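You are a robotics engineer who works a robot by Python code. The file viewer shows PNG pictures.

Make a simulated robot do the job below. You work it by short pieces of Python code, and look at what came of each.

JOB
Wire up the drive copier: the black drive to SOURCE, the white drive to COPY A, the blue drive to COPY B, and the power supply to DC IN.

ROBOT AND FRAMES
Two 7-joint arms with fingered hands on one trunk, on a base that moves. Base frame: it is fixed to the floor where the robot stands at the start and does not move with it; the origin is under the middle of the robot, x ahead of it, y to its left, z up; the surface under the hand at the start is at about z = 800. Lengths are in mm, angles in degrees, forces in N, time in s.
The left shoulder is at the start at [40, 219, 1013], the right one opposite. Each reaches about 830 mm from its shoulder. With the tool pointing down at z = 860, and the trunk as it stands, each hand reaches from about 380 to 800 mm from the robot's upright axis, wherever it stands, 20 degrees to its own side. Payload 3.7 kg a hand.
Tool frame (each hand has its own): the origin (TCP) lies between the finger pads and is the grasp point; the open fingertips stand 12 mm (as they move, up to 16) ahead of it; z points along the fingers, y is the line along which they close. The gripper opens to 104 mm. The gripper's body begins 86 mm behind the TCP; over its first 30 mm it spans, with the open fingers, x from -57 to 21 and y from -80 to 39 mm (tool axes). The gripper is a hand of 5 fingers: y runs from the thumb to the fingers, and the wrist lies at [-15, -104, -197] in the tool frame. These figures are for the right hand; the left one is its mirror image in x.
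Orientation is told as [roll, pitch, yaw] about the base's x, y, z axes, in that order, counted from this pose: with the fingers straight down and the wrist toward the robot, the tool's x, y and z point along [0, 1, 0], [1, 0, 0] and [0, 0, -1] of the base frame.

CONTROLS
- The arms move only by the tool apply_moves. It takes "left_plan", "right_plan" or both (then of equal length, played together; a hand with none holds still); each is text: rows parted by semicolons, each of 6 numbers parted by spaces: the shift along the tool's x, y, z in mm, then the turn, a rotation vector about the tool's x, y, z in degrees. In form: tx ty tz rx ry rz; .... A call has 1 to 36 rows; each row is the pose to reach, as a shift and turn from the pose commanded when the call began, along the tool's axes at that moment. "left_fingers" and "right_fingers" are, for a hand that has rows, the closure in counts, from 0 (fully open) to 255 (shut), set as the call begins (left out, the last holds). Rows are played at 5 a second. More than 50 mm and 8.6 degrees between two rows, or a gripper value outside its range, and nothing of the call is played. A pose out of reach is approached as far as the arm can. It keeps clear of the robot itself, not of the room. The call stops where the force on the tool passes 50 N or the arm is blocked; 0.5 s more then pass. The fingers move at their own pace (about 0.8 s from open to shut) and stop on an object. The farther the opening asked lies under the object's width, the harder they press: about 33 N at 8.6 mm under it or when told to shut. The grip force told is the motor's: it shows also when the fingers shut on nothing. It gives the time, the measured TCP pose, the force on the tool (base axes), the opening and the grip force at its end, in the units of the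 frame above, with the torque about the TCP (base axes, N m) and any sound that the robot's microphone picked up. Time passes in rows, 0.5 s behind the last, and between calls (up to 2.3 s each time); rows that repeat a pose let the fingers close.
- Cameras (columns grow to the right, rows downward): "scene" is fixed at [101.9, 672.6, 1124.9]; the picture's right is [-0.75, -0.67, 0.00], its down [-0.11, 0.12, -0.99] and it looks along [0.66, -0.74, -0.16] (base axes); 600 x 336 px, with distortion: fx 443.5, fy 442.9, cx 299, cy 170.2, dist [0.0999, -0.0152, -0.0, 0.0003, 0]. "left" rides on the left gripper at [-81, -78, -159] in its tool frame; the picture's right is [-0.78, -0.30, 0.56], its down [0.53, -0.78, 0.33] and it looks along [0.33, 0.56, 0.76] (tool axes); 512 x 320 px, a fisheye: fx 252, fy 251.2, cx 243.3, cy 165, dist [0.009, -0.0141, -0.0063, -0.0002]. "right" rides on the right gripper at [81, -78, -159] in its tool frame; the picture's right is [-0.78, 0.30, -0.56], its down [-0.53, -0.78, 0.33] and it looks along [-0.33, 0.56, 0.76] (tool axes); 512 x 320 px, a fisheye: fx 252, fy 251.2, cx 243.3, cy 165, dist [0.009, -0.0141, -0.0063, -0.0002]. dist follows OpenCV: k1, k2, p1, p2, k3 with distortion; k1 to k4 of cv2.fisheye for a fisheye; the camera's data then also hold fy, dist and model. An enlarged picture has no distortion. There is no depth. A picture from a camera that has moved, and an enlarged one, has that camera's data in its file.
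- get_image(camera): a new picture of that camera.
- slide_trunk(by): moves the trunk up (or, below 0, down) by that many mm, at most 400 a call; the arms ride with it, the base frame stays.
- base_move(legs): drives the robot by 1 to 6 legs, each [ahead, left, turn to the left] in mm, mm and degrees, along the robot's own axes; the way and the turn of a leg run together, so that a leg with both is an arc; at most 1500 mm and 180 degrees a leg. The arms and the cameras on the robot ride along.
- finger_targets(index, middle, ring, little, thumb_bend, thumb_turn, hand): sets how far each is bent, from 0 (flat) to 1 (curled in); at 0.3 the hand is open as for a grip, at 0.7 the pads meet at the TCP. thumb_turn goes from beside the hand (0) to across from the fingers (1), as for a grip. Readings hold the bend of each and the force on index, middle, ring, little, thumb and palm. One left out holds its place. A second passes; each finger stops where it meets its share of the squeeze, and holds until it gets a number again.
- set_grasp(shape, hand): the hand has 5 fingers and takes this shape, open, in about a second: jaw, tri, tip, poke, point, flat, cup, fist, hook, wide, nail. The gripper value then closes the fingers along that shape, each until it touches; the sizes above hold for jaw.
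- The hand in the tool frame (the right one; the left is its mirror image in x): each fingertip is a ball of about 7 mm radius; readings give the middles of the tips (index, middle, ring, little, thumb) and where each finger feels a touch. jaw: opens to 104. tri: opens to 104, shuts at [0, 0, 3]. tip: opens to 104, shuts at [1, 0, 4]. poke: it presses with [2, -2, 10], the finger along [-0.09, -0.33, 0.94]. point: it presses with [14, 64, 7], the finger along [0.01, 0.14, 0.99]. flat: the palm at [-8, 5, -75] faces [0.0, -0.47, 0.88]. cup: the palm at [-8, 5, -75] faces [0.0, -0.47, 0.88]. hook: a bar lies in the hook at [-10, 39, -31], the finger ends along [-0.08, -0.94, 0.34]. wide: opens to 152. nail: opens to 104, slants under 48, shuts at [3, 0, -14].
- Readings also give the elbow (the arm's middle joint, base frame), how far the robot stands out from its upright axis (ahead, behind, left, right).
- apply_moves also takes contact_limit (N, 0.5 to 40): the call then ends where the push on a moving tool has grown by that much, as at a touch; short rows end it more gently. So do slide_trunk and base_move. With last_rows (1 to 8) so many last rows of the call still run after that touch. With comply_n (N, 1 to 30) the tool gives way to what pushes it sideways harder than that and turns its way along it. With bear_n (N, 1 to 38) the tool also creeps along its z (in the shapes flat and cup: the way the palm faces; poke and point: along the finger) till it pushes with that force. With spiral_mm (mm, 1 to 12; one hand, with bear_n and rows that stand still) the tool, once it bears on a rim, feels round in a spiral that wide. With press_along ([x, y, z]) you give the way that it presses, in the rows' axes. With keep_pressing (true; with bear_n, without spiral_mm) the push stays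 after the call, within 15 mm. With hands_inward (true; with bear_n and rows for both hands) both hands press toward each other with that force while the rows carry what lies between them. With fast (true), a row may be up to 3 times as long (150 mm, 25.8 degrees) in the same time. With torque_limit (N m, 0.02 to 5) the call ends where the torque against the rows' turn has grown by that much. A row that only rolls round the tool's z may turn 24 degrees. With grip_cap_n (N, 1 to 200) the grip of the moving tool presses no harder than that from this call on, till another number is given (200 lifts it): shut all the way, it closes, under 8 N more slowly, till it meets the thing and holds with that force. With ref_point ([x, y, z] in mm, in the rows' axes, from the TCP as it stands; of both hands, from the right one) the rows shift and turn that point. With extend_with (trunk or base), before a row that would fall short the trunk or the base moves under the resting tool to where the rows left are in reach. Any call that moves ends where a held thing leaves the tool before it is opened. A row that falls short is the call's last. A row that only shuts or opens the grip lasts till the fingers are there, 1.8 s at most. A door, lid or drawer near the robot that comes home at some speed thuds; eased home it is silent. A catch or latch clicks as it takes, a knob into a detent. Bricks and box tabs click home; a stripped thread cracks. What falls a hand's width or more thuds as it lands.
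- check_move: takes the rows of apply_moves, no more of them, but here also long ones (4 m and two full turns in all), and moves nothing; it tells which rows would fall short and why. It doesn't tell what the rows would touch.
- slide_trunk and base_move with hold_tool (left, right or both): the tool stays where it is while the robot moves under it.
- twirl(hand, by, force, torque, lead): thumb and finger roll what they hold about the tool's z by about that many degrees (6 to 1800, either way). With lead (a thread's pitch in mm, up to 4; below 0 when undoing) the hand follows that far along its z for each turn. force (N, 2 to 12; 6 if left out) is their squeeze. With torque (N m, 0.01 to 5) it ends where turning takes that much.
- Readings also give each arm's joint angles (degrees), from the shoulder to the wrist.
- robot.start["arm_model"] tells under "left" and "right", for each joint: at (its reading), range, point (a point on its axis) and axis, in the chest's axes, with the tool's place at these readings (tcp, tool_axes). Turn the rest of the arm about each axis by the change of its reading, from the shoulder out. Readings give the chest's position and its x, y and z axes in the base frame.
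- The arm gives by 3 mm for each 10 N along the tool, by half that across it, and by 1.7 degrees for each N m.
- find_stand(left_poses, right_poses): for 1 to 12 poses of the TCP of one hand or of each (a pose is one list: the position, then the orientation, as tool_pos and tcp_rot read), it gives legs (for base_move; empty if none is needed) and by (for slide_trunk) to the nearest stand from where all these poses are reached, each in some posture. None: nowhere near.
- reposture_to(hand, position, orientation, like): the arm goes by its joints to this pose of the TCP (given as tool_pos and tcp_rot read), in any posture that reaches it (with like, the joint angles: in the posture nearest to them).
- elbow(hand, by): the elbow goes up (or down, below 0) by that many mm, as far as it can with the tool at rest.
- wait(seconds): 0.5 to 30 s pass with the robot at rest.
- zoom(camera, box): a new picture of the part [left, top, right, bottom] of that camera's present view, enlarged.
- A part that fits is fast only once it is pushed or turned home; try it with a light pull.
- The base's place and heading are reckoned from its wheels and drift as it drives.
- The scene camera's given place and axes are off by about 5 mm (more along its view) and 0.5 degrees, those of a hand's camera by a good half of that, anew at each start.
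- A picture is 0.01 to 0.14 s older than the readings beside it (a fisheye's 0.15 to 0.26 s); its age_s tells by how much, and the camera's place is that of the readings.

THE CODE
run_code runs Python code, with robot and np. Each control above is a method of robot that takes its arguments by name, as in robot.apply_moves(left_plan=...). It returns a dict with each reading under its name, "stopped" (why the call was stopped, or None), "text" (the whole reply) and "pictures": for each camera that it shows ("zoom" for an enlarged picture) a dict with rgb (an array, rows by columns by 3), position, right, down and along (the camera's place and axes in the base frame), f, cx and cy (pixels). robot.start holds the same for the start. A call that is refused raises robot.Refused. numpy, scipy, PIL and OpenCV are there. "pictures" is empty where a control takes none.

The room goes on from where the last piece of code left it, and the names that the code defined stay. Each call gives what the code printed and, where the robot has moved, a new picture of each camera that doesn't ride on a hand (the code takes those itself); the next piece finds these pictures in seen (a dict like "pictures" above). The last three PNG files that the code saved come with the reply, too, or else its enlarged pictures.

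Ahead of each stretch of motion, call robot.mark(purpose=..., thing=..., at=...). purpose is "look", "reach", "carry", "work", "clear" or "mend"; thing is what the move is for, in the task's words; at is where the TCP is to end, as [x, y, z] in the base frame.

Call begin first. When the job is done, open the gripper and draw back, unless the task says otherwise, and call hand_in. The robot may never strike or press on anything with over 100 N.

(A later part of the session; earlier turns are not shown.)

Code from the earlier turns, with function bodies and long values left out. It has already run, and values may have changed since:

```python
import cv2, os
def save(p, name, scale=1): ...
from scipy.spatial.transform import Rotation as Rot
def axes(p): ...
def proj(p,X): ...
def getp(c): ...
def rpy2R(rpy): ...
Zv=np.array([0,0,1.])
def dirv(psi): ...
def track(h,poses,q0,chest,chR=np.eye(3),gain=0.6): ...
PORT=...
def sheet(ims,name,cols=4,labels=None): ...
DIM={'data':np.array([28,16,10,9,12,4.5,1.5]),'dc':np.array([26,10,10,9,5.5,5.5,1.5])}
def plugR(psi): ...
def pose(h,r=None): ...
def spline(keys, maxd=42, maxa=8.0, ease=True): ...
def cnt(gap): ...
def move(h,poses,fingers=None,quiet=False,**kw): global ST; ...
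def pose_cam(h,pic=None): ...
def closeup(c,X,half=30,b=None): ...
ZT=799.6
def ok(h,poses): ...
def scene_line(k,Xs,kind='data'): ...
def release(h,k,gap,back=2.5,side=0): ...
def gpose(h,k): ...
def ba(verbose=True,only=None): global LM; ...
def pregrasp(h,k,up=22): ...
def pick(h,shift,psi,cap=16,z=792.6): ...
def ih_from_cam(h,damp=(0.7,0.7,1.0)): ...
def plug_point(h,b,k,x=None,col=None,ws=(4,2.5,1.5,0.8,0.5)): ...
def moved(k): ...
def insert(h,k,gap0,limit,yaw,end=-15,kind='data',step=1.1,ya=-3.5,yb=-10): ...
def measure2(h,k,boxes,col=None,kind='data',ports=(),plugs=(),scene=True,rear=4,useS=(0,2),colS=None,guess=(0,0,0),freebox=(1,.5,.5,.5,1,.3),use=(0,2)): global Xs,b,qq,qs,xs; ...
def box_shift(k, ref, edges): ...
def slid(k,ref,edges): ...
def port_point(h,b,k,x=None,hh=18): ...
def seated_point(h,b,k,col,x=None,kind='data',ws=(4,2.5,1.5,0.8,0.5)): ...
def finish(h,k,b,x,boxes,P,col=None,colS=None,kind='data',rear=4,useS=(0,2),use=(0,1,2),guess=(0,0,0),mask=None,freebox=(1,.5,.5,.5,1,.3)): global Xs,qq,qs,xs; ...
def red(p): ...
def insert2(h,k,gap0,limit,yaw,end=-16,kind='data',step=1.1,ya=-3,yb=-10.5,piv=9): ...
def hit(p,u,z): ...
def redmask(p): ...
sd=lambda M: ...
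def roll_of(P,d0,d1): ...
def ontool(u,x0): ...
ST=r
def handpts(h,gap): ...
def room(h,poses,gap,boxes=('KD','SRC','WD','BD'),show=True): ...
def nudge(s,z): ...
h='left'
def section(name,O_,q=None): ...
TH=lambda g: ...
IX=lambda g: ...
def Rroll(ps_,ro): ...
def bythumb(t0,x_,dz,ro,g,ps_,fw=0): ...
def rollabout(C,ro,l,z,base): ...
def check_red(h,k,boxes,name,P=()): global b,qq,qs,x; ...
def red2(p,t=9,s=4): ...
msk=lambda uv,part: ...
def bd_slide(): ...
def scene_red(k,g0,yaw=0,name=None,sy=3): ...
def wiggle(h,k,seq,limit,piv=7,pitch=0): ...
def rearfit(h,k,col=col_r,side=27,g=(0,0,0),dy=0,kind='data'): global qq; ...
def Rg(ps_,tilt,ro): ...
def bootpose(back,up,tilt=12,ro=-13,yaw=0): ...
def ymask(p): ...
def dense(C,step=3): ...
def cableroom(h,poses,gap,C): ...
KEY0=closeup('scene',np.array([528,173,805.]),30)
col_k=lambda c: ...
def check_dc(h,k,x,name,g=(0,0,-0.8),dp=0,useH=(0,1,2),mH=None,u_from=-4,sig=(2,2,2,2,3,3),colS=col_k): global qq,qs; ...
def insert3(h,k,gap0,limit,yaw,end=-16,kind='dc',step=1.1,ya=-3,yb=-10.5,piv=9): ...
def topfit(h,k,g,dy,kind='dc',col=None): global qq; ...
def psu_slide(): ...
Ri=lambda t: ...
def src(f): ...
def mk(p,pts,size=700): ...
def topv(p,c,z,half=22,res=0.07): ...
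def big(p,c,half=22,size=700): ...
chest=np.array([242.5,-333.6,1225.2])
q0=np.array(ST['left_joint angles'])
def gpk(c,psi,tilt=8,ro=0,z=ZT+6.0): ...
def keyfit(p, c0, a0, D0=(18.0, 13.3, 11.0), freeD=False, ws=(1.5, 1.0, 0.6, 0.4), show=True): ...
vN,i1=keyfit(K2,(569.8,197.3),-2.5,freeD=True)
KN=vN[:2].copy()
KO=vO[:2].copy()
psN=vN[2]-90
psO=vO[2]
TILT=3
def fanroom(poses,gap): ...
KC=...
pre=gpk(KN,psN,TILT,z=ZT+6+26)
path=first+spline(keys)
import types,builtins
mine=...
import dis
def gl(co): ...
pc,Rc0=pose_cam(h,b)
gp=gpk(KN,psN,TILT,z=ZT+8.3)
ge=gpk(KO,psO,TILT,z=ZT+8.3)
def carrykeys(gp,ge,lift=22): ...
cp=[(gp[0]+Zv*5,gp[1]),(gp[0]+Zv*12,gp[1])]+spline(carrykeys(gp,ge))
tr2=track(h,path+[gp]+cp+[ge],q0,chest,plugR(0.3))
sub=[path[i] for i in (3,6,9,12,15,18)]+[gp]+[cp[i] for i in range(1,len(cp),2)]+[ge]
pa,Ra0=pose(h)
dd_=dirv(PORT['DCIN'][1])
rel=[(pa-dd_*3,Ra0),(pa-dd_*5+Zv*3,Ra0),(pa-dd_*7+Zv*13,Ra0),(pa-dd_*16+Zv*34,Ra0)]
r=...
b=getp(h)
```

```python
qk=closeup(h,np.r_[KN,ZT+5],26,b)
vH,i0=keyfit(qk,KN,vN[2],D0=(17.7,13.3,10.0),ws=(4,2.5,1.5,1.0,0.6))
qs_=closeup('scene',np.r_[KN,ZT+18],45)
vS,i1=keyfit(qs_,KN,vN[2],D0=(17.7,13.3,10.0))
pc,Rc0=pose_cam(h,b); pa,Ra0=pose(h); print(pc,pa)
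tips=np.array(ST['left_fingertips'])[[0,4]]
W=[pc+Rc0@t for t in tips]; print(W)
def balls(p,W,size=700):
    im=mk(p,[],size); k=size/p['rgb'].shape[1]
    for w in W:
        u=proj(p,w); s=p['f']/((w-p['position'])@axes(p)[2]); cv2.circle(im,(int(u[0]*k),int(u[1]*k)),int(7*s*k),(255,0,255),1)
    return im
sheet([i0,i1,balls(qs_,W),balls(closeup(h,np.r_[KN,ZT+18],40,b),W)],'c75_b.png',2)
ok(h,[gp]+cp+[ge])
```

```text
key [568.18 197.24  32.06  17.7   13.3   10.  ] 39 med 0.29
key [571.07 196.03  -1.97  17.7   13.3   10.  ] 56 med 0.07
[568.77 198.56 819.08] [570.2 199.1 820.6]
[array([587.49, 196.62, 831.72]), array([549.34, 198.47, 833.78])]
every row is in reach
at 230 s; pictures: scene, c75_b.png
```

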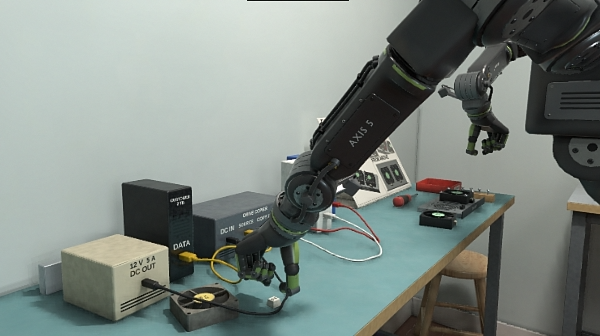

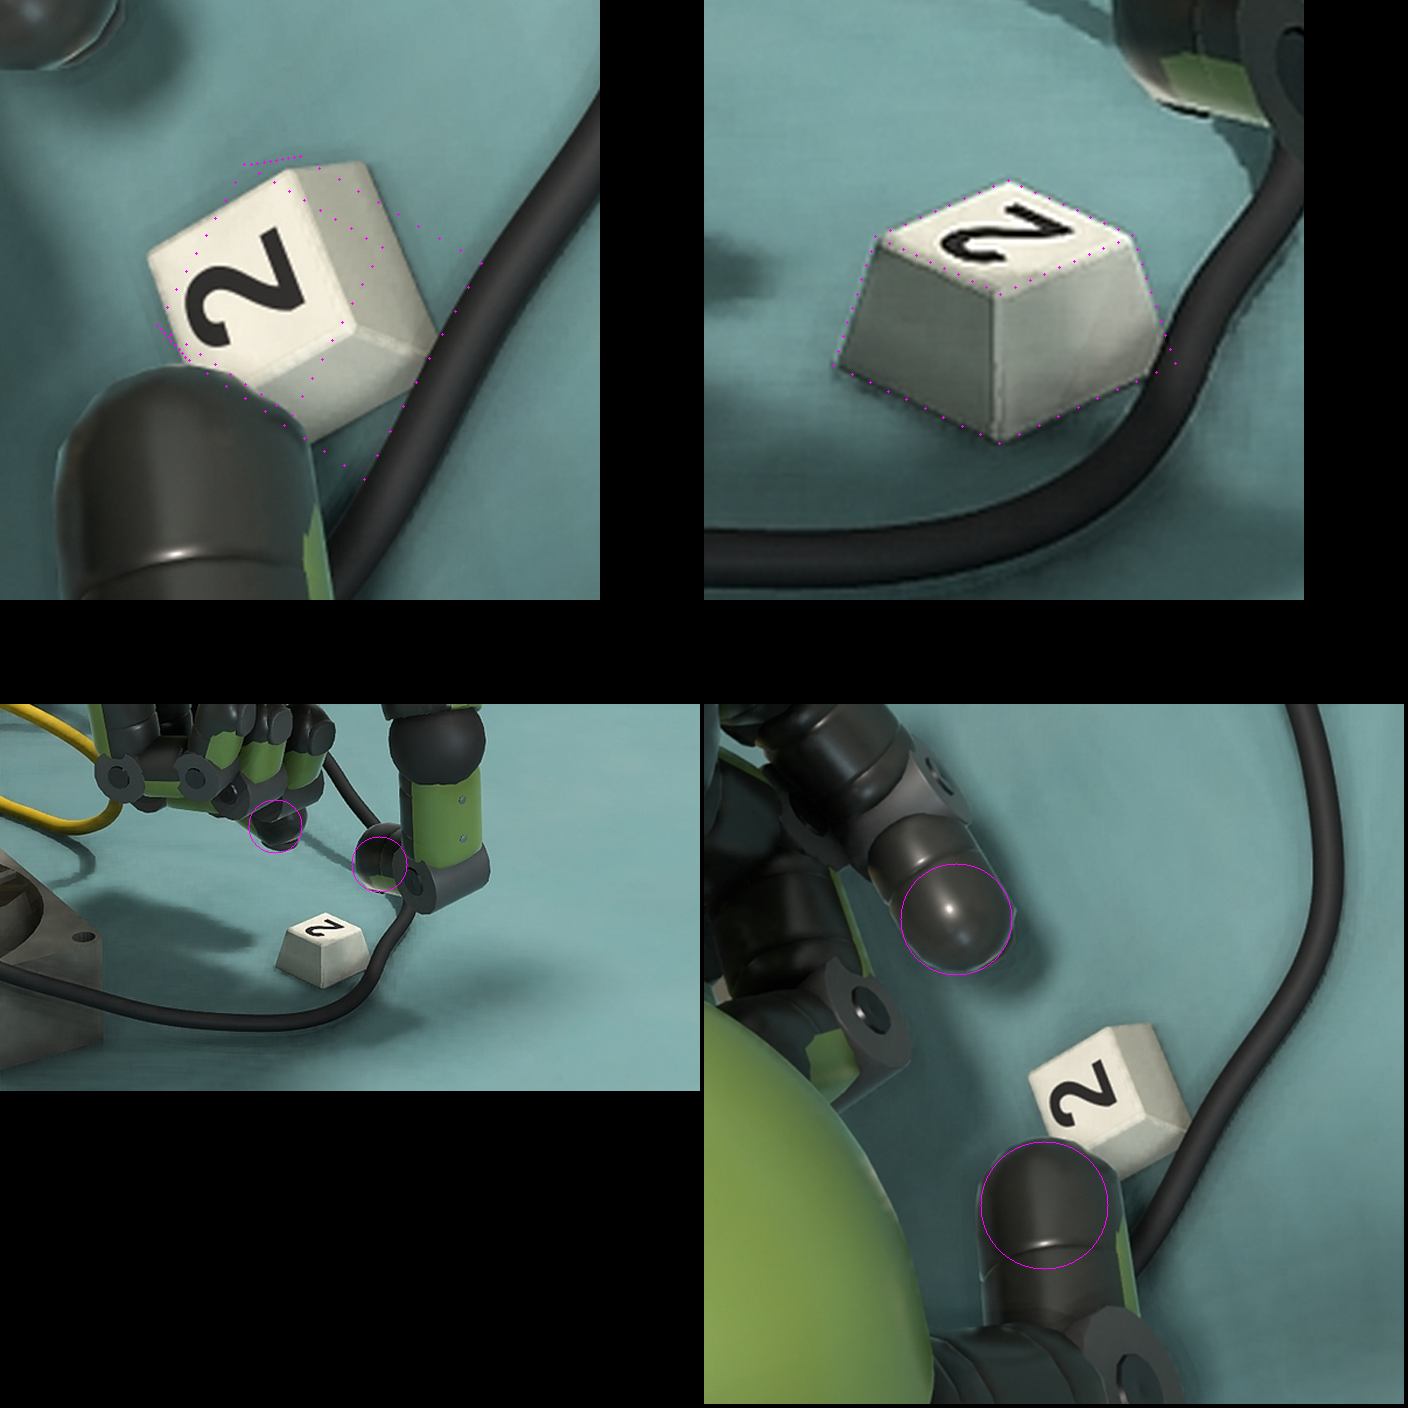

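```python
im_,un=big(qk,[vH[0],vH[1],ZT+5],22,600)
cs=[hit(qk,un(u),ZT+10) for u in [(146,253),(291,166),(357,328)]]; print(cs,np.linalg.norm(cs[0]-cs[1]),np.linalg.norm(cs[1]-cs[2]))
c0=(cs[0]+cs[2])/2
vH,i0=keyfit(qk,c0,vN[2],D0=(17.7,13.3,10.0),ws=(1.0,0.6,0.4))
# camera shifted so that the key lies where the scene camera has it; the height along the ray is found from the fingertips in the scene picture
ray_=np.r_[vH[:2],ZT+7]-qk['position']; ray_/=np.linalg.norm(ray_)
sh=np.r_[vN[:2]-vH[:2],0]; print('shift',sh,'ray',ray_)
Wc=[w+sh for w in W]
qi=closeup('scene',(Wc[0]+Wc[1])/2,26)
sheet([i0,balls(qi,Wc,1000)],'c75_c.png',2); print(Wc)
```

```text
[array([575.62, 205.09, 809.6 ]), array([575.21, 191.86, 809.6 ]), array([561.95, 192.26, 809.6 ])] 13.23628182504038 13.25884590749753
key [568.89 198.98  -2.87  17.7   13.3   10.  ] 36 med 0.07
shift [ 1.81 -2.77  0.  ] ray [ 0.38  0.34 -0.86]
[array([589.29, 193.85, 831.72]), array([551.15, 195.7 , 833.78])]
at 230 s; pictures: none, as the robot has not moved
```

View /workdir/runs/start0/c75_c.png

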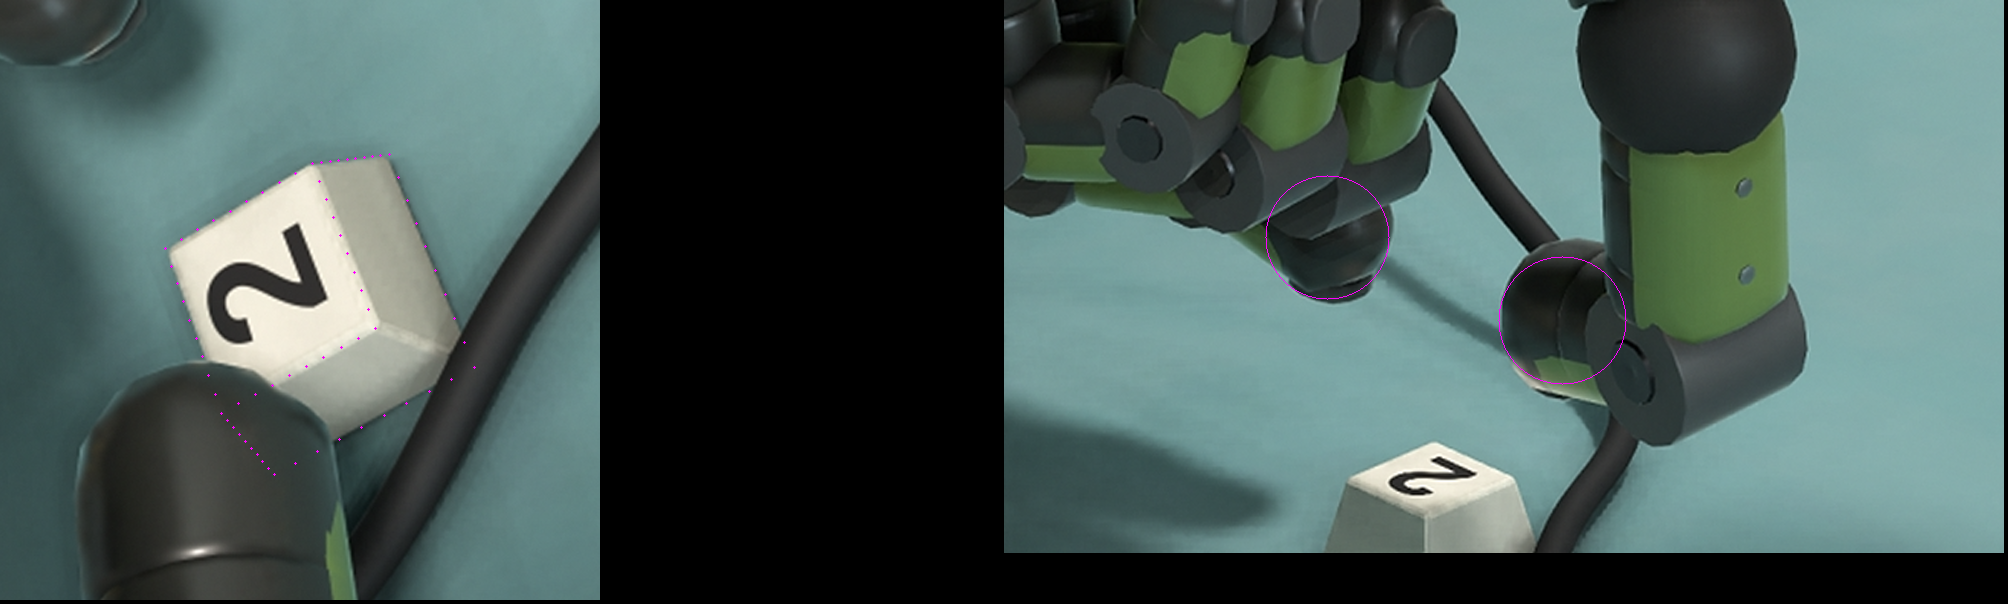

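```python
pa,Ra0=pose(h)
tgt=pa+np.array([0.5,1.8,-23.0])
robot.mark(purpose='mend',thing='keycap dragged by the black cable',at=[float(v) for v in tgt])
dn=[(pa+(tgt-pa)*np.array([min(1,t*1.6),min(1,t*1.6),t]),Ra0) for t in (0.25,0.5,0.72,0.88,0.97,1.0)]
r=move(h,dn,contact_limit=3)
b=getp(h); pc,Rc0=pose_cam(h,b); tips=np.array(ST['left_fingertips'])[[0,4]]; W=[pc+Rc0@t for t in tips]; Wc=[w+sh for w in W]; print(Wc)
qi=closeup('scene',np.r_[KN,ZT+10],26); qk=closeup(h,np.r_[KN-sh[:2],ZT+8],28,b)
sheet([balls(qi,Wc,900),balls(qk,W,600)],'c76_a.png',2)
```

```text
t 232.0 stopped: None | chest [242.6, -331.8, 1222.8] robot [241.9, -333.5, 0.3]
  left [570.8, 200.4, 797.7] [-2.6, 0.2, -2.9] F [-0.1, 0.2, 0.6] Tq [-0.03, 0.01, 0.0] gap 24.1 grip 0.0 
    q [57.5, 93.1, -107.3, 92.1, 143.2, -5.7, -54.8] elbow [279.3, 202.8, 1218.3] tips [-1.7, 18.7, -12.7] [-1.7, -19.5, -14.5] ff [0.1, 0.2, 0.1, 0.1, 0.0, 0.0]
  > left joints allow a turn about the tool's z of: [0.0, 0.0]
  err [ 0.1 -0.5  0.1] [ 0.29 -0.11 -0.1 ]
[array([590.43, 197.39, 810.82]), array([552.28, 199.17, 812.7 ])]
at 232 s; pictures: scene, c76_a.png
```

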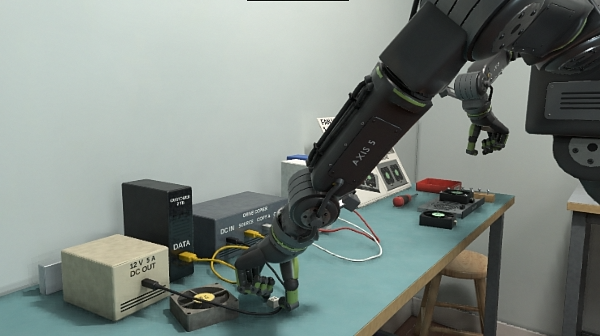

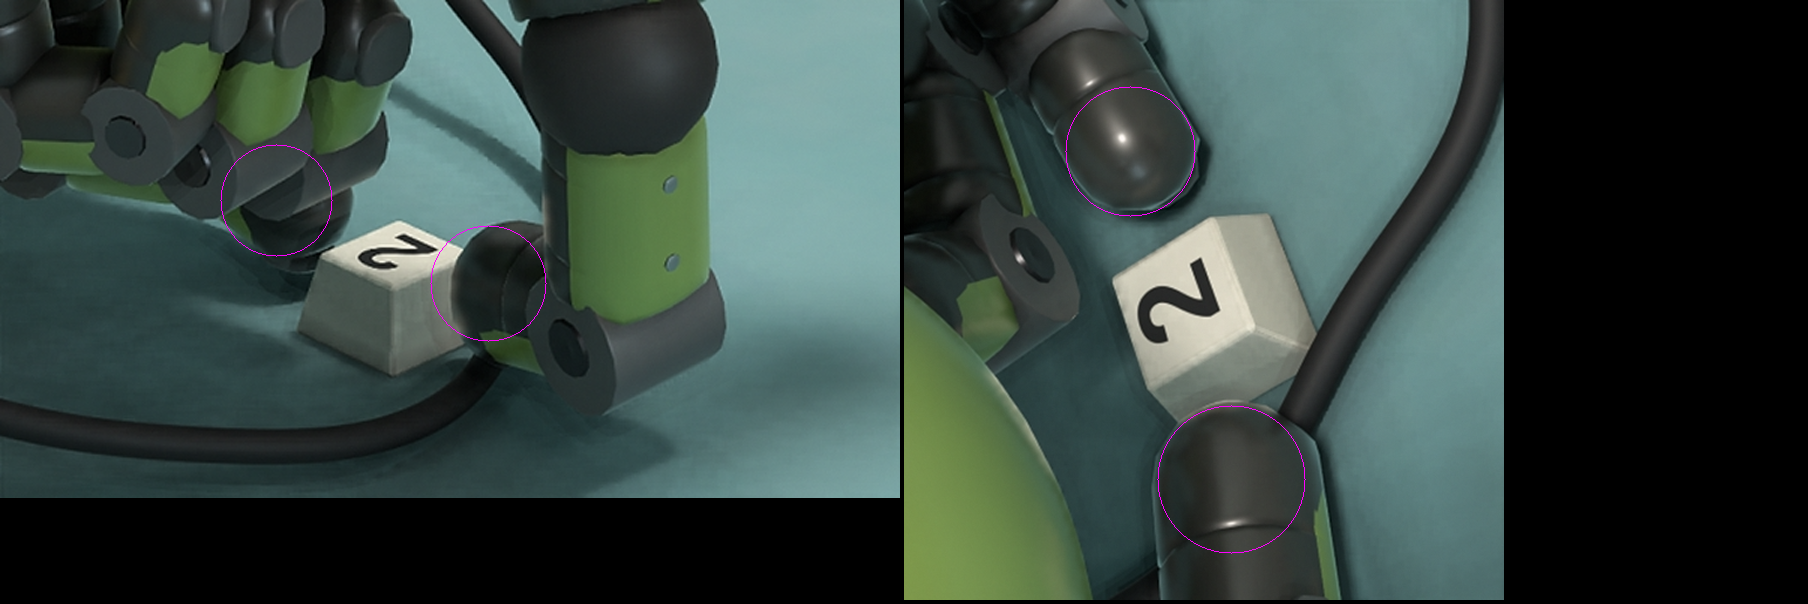

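```python
pa,Ra0=pose(h)
r=move(h,[(pa-Zv*0.5,Ra0)]*3,fingers=255,grip_cap_n=4)
print(r['left_finger_gap'],r['left_finger forces'])
b=getp(h)
qi=closeup('scene',np.r_[KN,ZT+10],26); qk=closeup(h,np.r_[KN-sh[:2],ZT+8],28,b)
ims=[mk(qi,[],900),mk(qk,[],600)]
if r['left_finger_gap']>6 and r['left_finger forces'][0]>2 and r['left_finger forces'][4]>2:
    pg,Rgr=pose(h)
    r=move(h,[(pg+Zv*z,Rgr) for z in (3,8,12)])
    b=getp(h); qi=closeup('scene',np.r_[KN,ZT+15],26); qk=closeup(h,np.r_[KN-sh[:2],ZT+20],28,b); ims+=[mk(qi,[],900),mk(qk,[],600)]
sheet(ims,'c77_a.png',2)
```

```text
t 233.5 stopped: None | chest [242.5, -332.0, 1222.8] robot [241.9, -333.5, 0.3]
  left [572.4, 201.3, 796.6] [-2.6, 0.1, -2.8] F [0.3, 1.4, 1.5] Tq [-0.02, 0.01, 0.01] gap 9.4 grip 3.7 
    q [57.6, 93.1, -107.2, 92.0, 143.2, -5.8, -54.8] elbow [279.3, 202.8, 1218.3] tips [-3.3, 12.1, -12.6] [-3.2, -14.8, -15.4] ff [4.9, 0.1, 0.1, 0.0, 4.6, 0.1]
  > left_mean force: [0.12, 0.27, 1.21]
  > left_touch: [[-0.4, 5.7, -8.2], -, -, -, [0.0, -9.5, -7.5]]
  > right_mean force: [0.02, 0.09, 0.23]
  > left joints allow a turn about the tool's z of: [0.0, 0.0]
  err [ 1.6  0.9 -0.6] [-0.  -0.1  0.1]
9.4 [4.9, 0.1, 0.1, 0.0, 4.6, 0.1]
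t 234.4 stopped: None | chest [242.4, -331.9, 1222.8] robot [241.9, -333.5, 0.3]
  left [571.2, 201.2, 808.6] [-2.7, -0.1, -2.7] F [-0.2, 1.3, -0.2] Tq [0.0, -0.03, 0.0] gap 9.4 grip 4.0 
    q [52.7, 94.6, -100.9, 93.6, 132.9, -6.8, -44.4] elbow [271.7, 201.2, 1225.0] tips [-3.3, 12.1, -12.6] [-3.2, -14.8, -15.4] ff [4.1, 0.1, 0.1, 0.0, 4.0, 0.1]
  > left_touch: [[0.7, 6.3, -7.6], -, -, -, [-0.4, -9.4, -8.0]]
  > left joints allow a turn about the tool's z of: [0.0, 0.0]
  err [-1.2 -0.1  0. ] [-0.11 -0.19  0.1 ]
at 234 s; pictures: scene, c77_a.png
```

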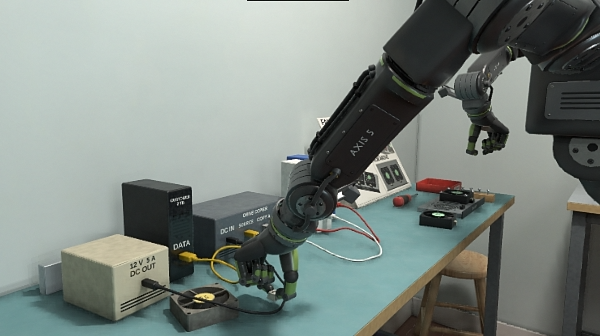

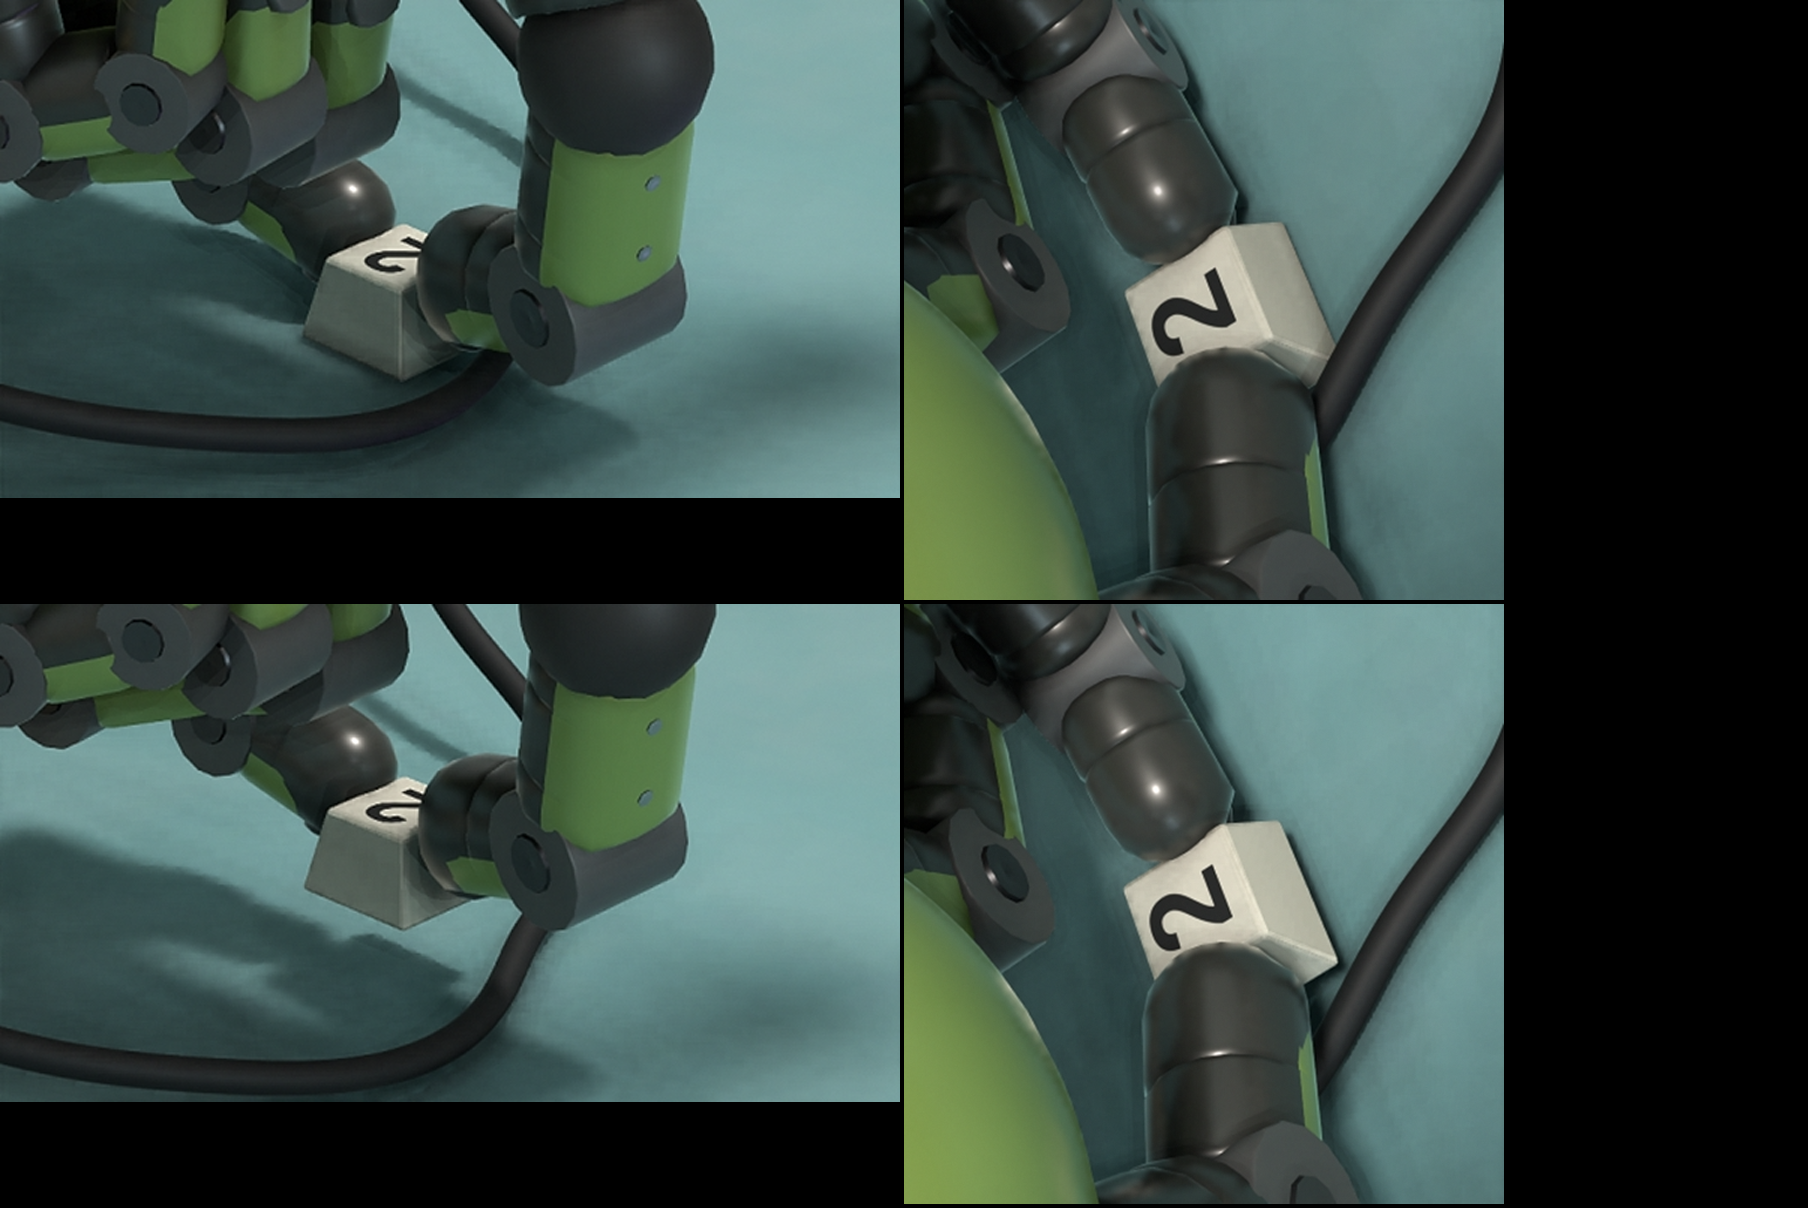

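```python
pa,Ra0=pose(h); kt=np.array([-2.5,-1.5,-7.]); kc=pa+Ra0@kt
ke=np.r_[KO+[-0.5,1.5],kc[2]-7]; turn=psO-psN
def kpose(t,dz):
    R=Rot.from_euler('z',turn*t,degrees=True).as_matrix()@Ra0; c=kc+(ke-kc)*t; c[2]=kc[2]+dz; return c-R@kt,R
cp=spline([(pa,Ra0),kpose(.15,5),kpose(.5,7),kpose(.85,2),kpose(1,-6)],maxa=7.0)
print(len(cp)); fanroom(cp,10); cableroom(h,cp,10,KC)
good=ok(h,cp+[(cp[-1][0]-Zv*8,cp[-1][1])])
tr2=track(h,cp,ST['left_joint angles'],chest,plugR(0.3)); print([np.round(t[0]) for t in tr2[::3]])
if good:
    robot.mark(purpose='mend',thing='keycap back to its place',at=[float(v) for v in cp[-1][0]-Zv*6])
    r=move(h,cp)
    b=getp(h); qi=closeup('scene',np.r_[KO,ZT+10],30); qk=closeup(h,np.r_[KO,ZT+14],40,b)
    sheet([mk(qi,[np.r_[KO,ZT]],900),mk(qk,[],600)],'c78_a.png',2)
```

```text
20
24c 29c 33c 37c 38c 40c 43i 43i 43i 44i 46i 48i 52i 56i 60i 65i 70i 75i 79i 81i
14t 16t 18t 20t 21t 22i 21i 20i 19i 19i 19i 20i 21i 22i 24i 25i 27i 29i 28t 27t
every row is in reach
[array([ 42.,  94., -91.,  95., 113.,  -4., -21.]), array([ 29.,  96., -81., 105.,   8., -19., 101.]), array([ 21.,  95., -72., 111.,  13., -39., 115.]), array([ 17.,  91., -64., 114.,  21., -58., 124.]), array([  7.,  85., -49., 114.,  30., -75., 133.]), array([ -6.,  72., -25., 110.,  33., -94., 137.]), array([  -0.,   65.,  -24.,  104.,   36., -105.,  147.])]
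t 239.9 stopped: None | chest [242.4, -332.1, 1223.5] robot [241.9, -333.5, 0.3]
  left [524.4, 174.4, 803.6] [-2.3, -0.3, 124.5] F [0.1, -0.1, 0.5] Tq [-0.02, -0.01, 0.0] gap 9.3 grip 3.4 
    q [75.3, 75.4, -117.7, 104.3, 59.3, -86.1, 166.4] elbow [371.8, 191.0, 1190.1] tips [-4.1, 11.2, -13.3] [-3.2, -14.8, -15.4] ff [3.8, 0.0, 0.0, 0.0, 3.8, 0.0]
  > left_touch: [[0.1, 5.9, -8.0], -, -, -, [0.1, -9.3, -8.3]]
  > left joints allow a turn about the tool's z of: [360.0, -10.0]
  err [ 0.07 -1.49  1.  ] [-0.06  0.44  0.11]
at 240 s; pictures: scene, c78_a.png
```

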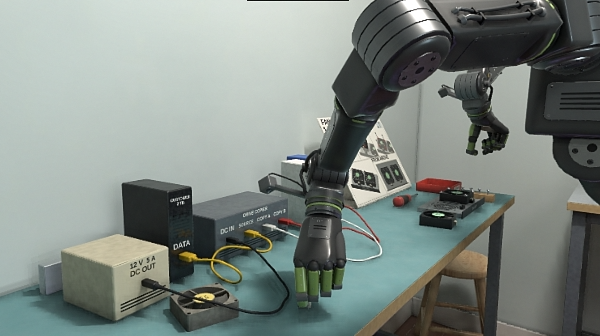

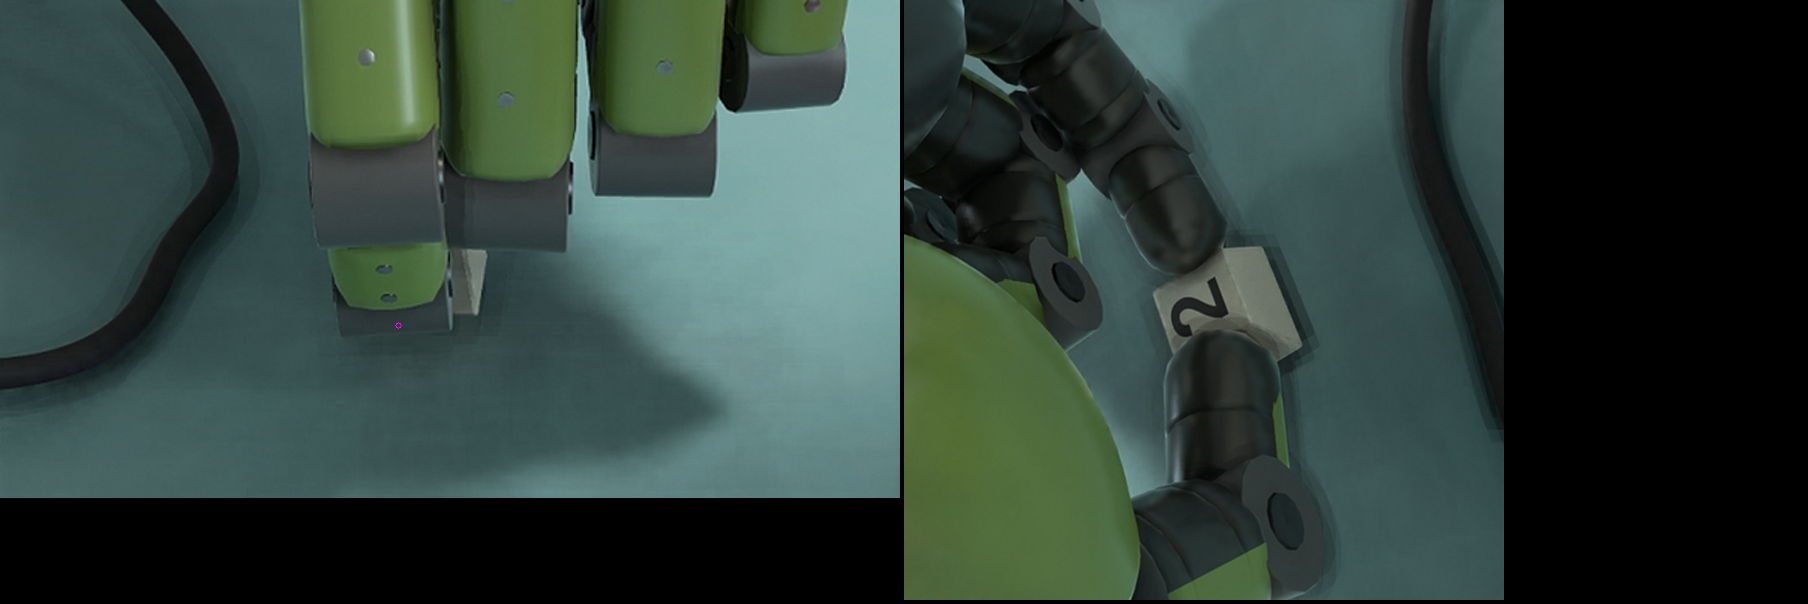

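```python
pa,Ra0=pose(h)
r=move(h,[(pa-Zv*z,Ra0) for z in (2.5,4.5,5.5,6.3,7.1,7.9,8.7,9.5)],contact_limit=1.5)
b=getp(h); qi=closeup('scene',np.r_[KO,ZT+10],30); qk=closeup(h,np.r_[KO,ZT+8],40,b)
sheet([mk(qi,[np.r_[KO,ZT]],900),mk(qk,[],600)],'c79_a.png',2)
```

```text
t 241.5 stopped: stopped in row 5 (left hand): the force on the tool changed by as much as was asked; the commanded pose now lies on the row's line, as far along as the tool got | chest [242.4, -332.2, 1223.5] robot [241.9, -333.5, 0.3]
  left [525.7, 175.9, 798.2] [-2.3, -0.3, 124.4] F [-0.6, 0.5, 0.4] Tq [-0.02, 0.01, 0.0] gap 9.3 grip 3.8 
    q [74.5, 74.9, -117.8, 103.3, 59.1, -85.2, 166.3] elbow [371.1, 187.3, 1186.6] tips [-4.1, 11.2, -13.3] [-2.0, -15.2, -15.4] ff [4.8, 0.0, 0.0, 0.1, 4.8, 0.0]
  > left_touch: [[0.7, 5.9, -6.9], -, -, -, [1.9, -9.2, -7.8]]
  > left joints allow a turn about the tool's z of: [360.0, -10.0]
  > stopped in row 5 (left hand): the force on the tool changed by as much as was asked; the commanded pose now lies on the row's line, as far along as the tool got
  err [1.3 1.5 4.1] [-0.  -0.  -0.1]
at 241 s; pictures: scene, c79_a.png
```

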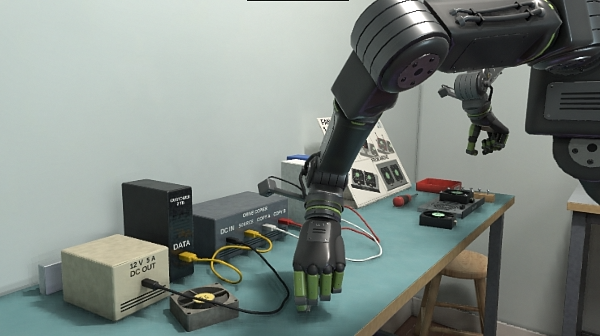

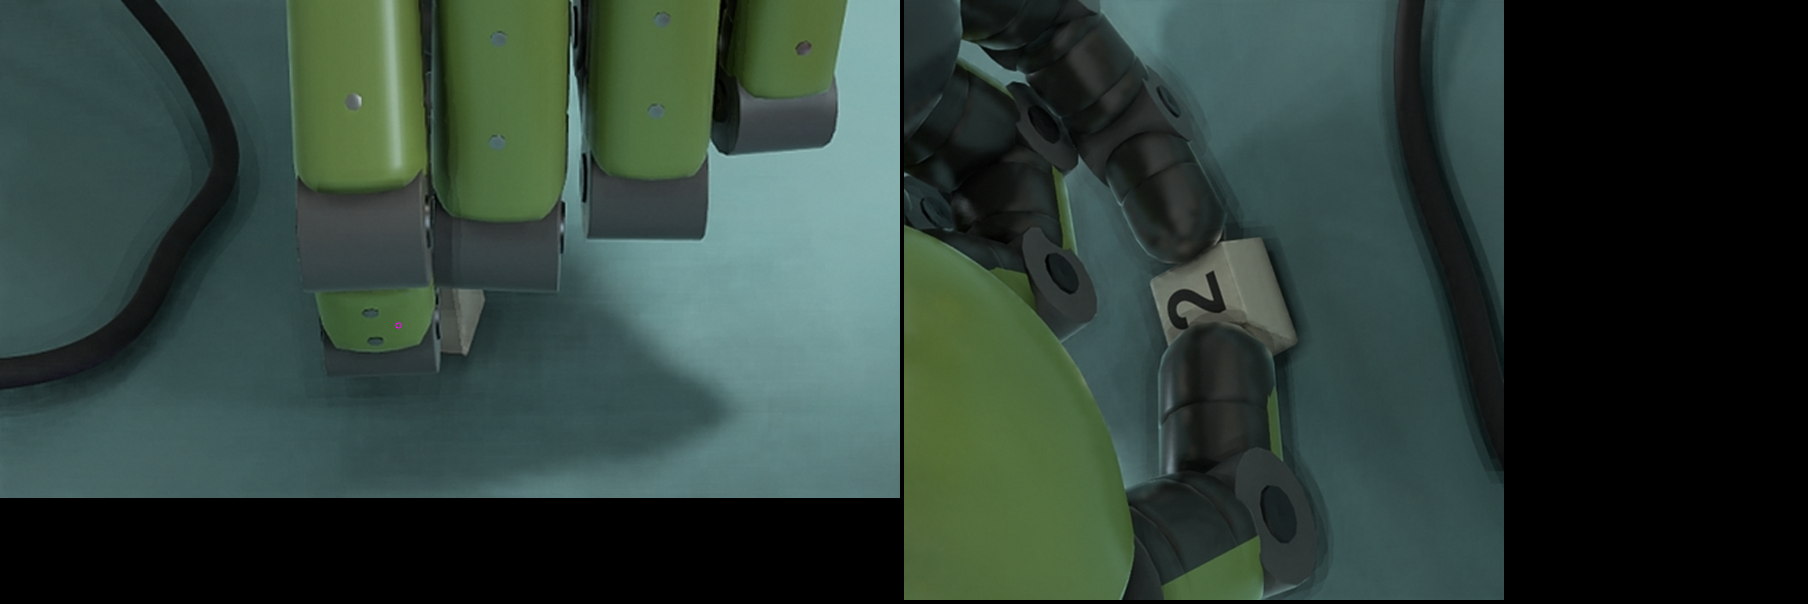

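```python
pa,Ra0=pose(h)
up=[(pa+Zv*z,Ra0) for z in (0.3,4,16,38)]
endL=(np.array([470.,60.,985.]),Rg(0,5,0))
away=spline([up[-1],(pa+np.array([-12,-18,100.]),Rg(24,4,0)),endL])
good=ok(h,up+away)
if good:
    robot.mark(purpose='clear',thing='keycap back in its place',at=[float(v) for v in endL[0]])
    r=move(h,up,fingers=cnt(24))
    b=getp(h); qk=closeup(h,np.r_[KO,ZT+8],40,b)
    if r['stopped'] is None and r['left_finger_gap']>20:
        away=spline([pose(h),(pa+np.array([-12,-18,100.]),Rg(24,4,0)),endL])
        r=move(h,away,fingers=0)
K6=closeup('scene',np.r_[KO,ZT+5],30)
vF,i1=keyfit(K6,KO,psO,D0=(17.7,13.3,10.0),ws=(3,2,1.5,1,.6))
sheet([big(KEY0,np.r_[KO,ZT+5],22,600)[0],big(K6,np.r_[KO,ZT+5],22,600)[0],i1],'c80_a.png',3)
```

```text
left hand would fall short: row 9, 10, 11 (row 9: joint 4 at its end (1 is at the shoulder); short by 14.0 mm and 2.0 degrees; the last pose is in reach with the trunk moved by -200.0 mm; with extend_with the robot looks for a place from which the rows are in reach)
key [526.53 174.99   7.74  17.7   13.3   10.  ] 24 med 0.24
at 241 s; pictures: scene, c80_a.png
```

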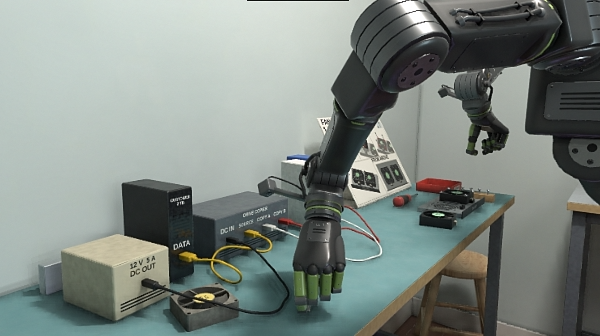

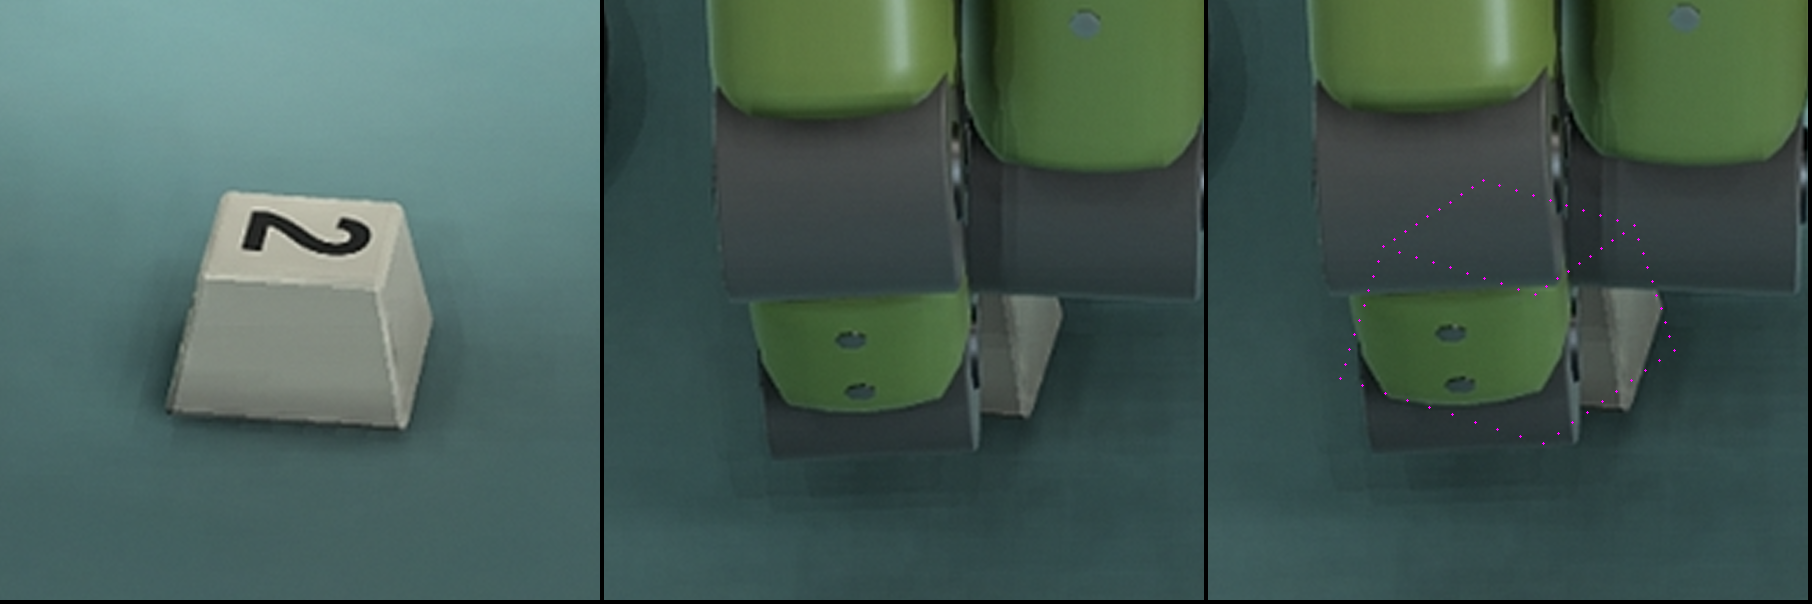

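```python
endL=(np.array([495.,165.,970.]),Rg(14,4,0)); midL=(pa+np.array([-10,-3,100.]),Rg(26,3,0))
good=ok(h,up+spline([up[-1],midL,endL]))
if good:
    robot.mark(purpose='clear',thing='keycap back in its place',at=[float(v) for v in endL[0]])
    r=move(h,up,fingers=cnt(24))
    if r['stopped'] is None and r['left_finger_gap']>20:
        r=move(h,spline([pose(h),midL,endL]),fingers=0)
    K6=closeup('scene',np.r_[KO,ZT+5],30)
    vF,i1=keyfit(K6,KO,psO,D0=(17.7,13.3,10.0),ws=(3,2,1.5,1,.6))
    sheet([big(KEY0,np.r_[KO,ZT+5],22,600)[0],big(K6,np.r_[KO,ZT+5],22,600)[0],i1],'c80_b.png',3)
```

```text
every row is in reach
t 243.3 stopped: None | chest [242.0, -332.3, 1223.5] robot [241.9, -333.5, 0.3]
  left [524.1, 176.7, 836.3] [-2.3, -0.2, 124.4] F [0.3, -0.3, -0.7] Tq [-0.02, 0.02, 0.01] gap 23.4 grip 0.0 
    q [78.1, 79.2, -115.0, 108.3, 59.7, -91.0, 163.7] elbow [353.3, 193.1, 1199.2] tips [-3.6, 20.8, -12.8] [-2.1, -20.1, -14.6] ff [0.1, 0.1, 0.1, 0.0, 0.0, 0.0]
  > left joints allow a turn about the tool's z of: [360.0, -10.0]
  err [-1.6  0.8  0.1] [-0.08 -0.06 -0.  ]
t 244.8 stopped: None | chest [242.8, -332.5, 1223.6] robot [241.9, -333.5, 0.3]
  left [495.7, 164.7, 970.1] [-4.2, -0.1, 103.9] F [-0.3, 0.1, -0.7] Tq [0.03, 0.03, -0.01] gap 95.5 grip 0.1 
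    q [87.4, 100.1, -101.1, 134.0, 53.2, -105.3, 138.6] elbow [242.7, 199.9, 1222.3] tips [0.4, 57.9, 1.8] [-1.3, -60.1, 0.7] ff [0.0, 0.0, 0.0, 0.0, 0.1, 0.1]
  > left joints allow a turn about the tool's z of: [100.0, -40.0]
  err [ 0.7 -0.3  0.1] [ 0.15 -0.17 -0.1 ]
key [526.46 172.7   32.86  17.7   13.3   10.  ] 54 med 0.04
at 245 s; pictures: scene, c80_b.png
```

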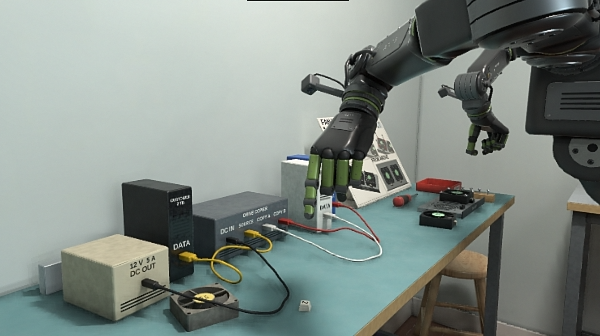

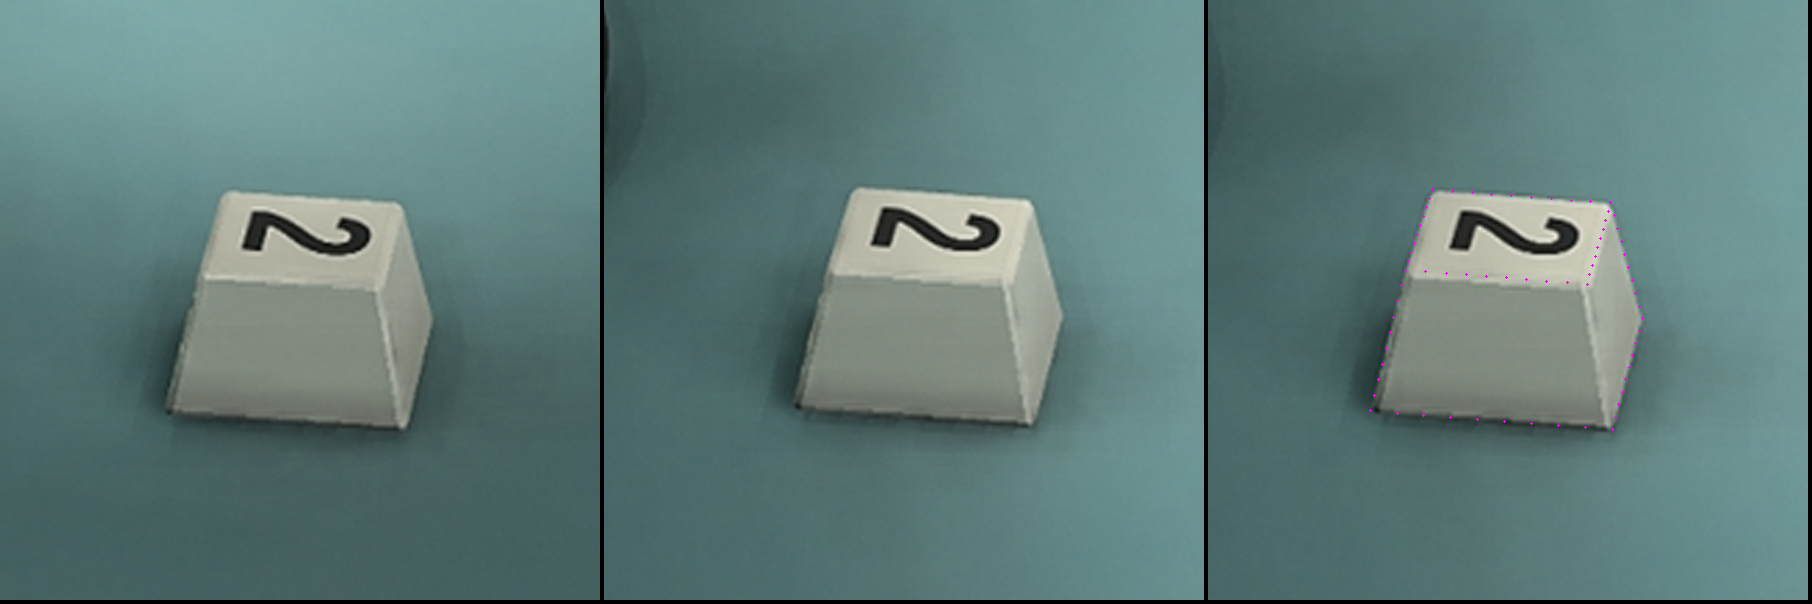

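```python
ims=[]
for k in ['PSU','KD','DCIN','SRC','CPA','CPB','WD','BD']:
    O,ps=PORT[k]; kd='dc' if k in('PSU','DCIN') else 'data'; Xs=O-dirv(ps)*(DIM[kd][0]/2+0.1)
    z=closeup('scene',Xs,26); im=big(z,Xs,30,450)[0].copy(); cv2.putText(im,k,(5,22),0,0.7,(255,0,255),2); ims.append(im)
sheet(ims,'c81_a.png',4)
s0=robot.start['pictures']['scene']; s1=getp('scene')
sheet([cv2.resize(np.asarray(s0['rgb']),None,fx=2.2,fy=2.2,interpolation=cv2.INTER_CUBIC),cv2.resize(np.asarray(s1['rgb']),None,fx=2.2,fy=2.2,interpolation=cv2.INTER_CUBIC)],'c81_b.png',1)
bl=getp('left'); br=getp('right')
sheet([cv2.resize(np.asarray(bl['rgb']),None,fx=2,fy=2,interpolation=cv2.INTER_CUBIC),cv2.resize(np.asarray(br['rgb']),None,fx=2,fy=2,interpolation=cv2.INTER_CUBIC)],'c81_c.png',1)
```

```text
at 252 s; pictures: c81_a.png, c81_b.png, c81_c.png
```

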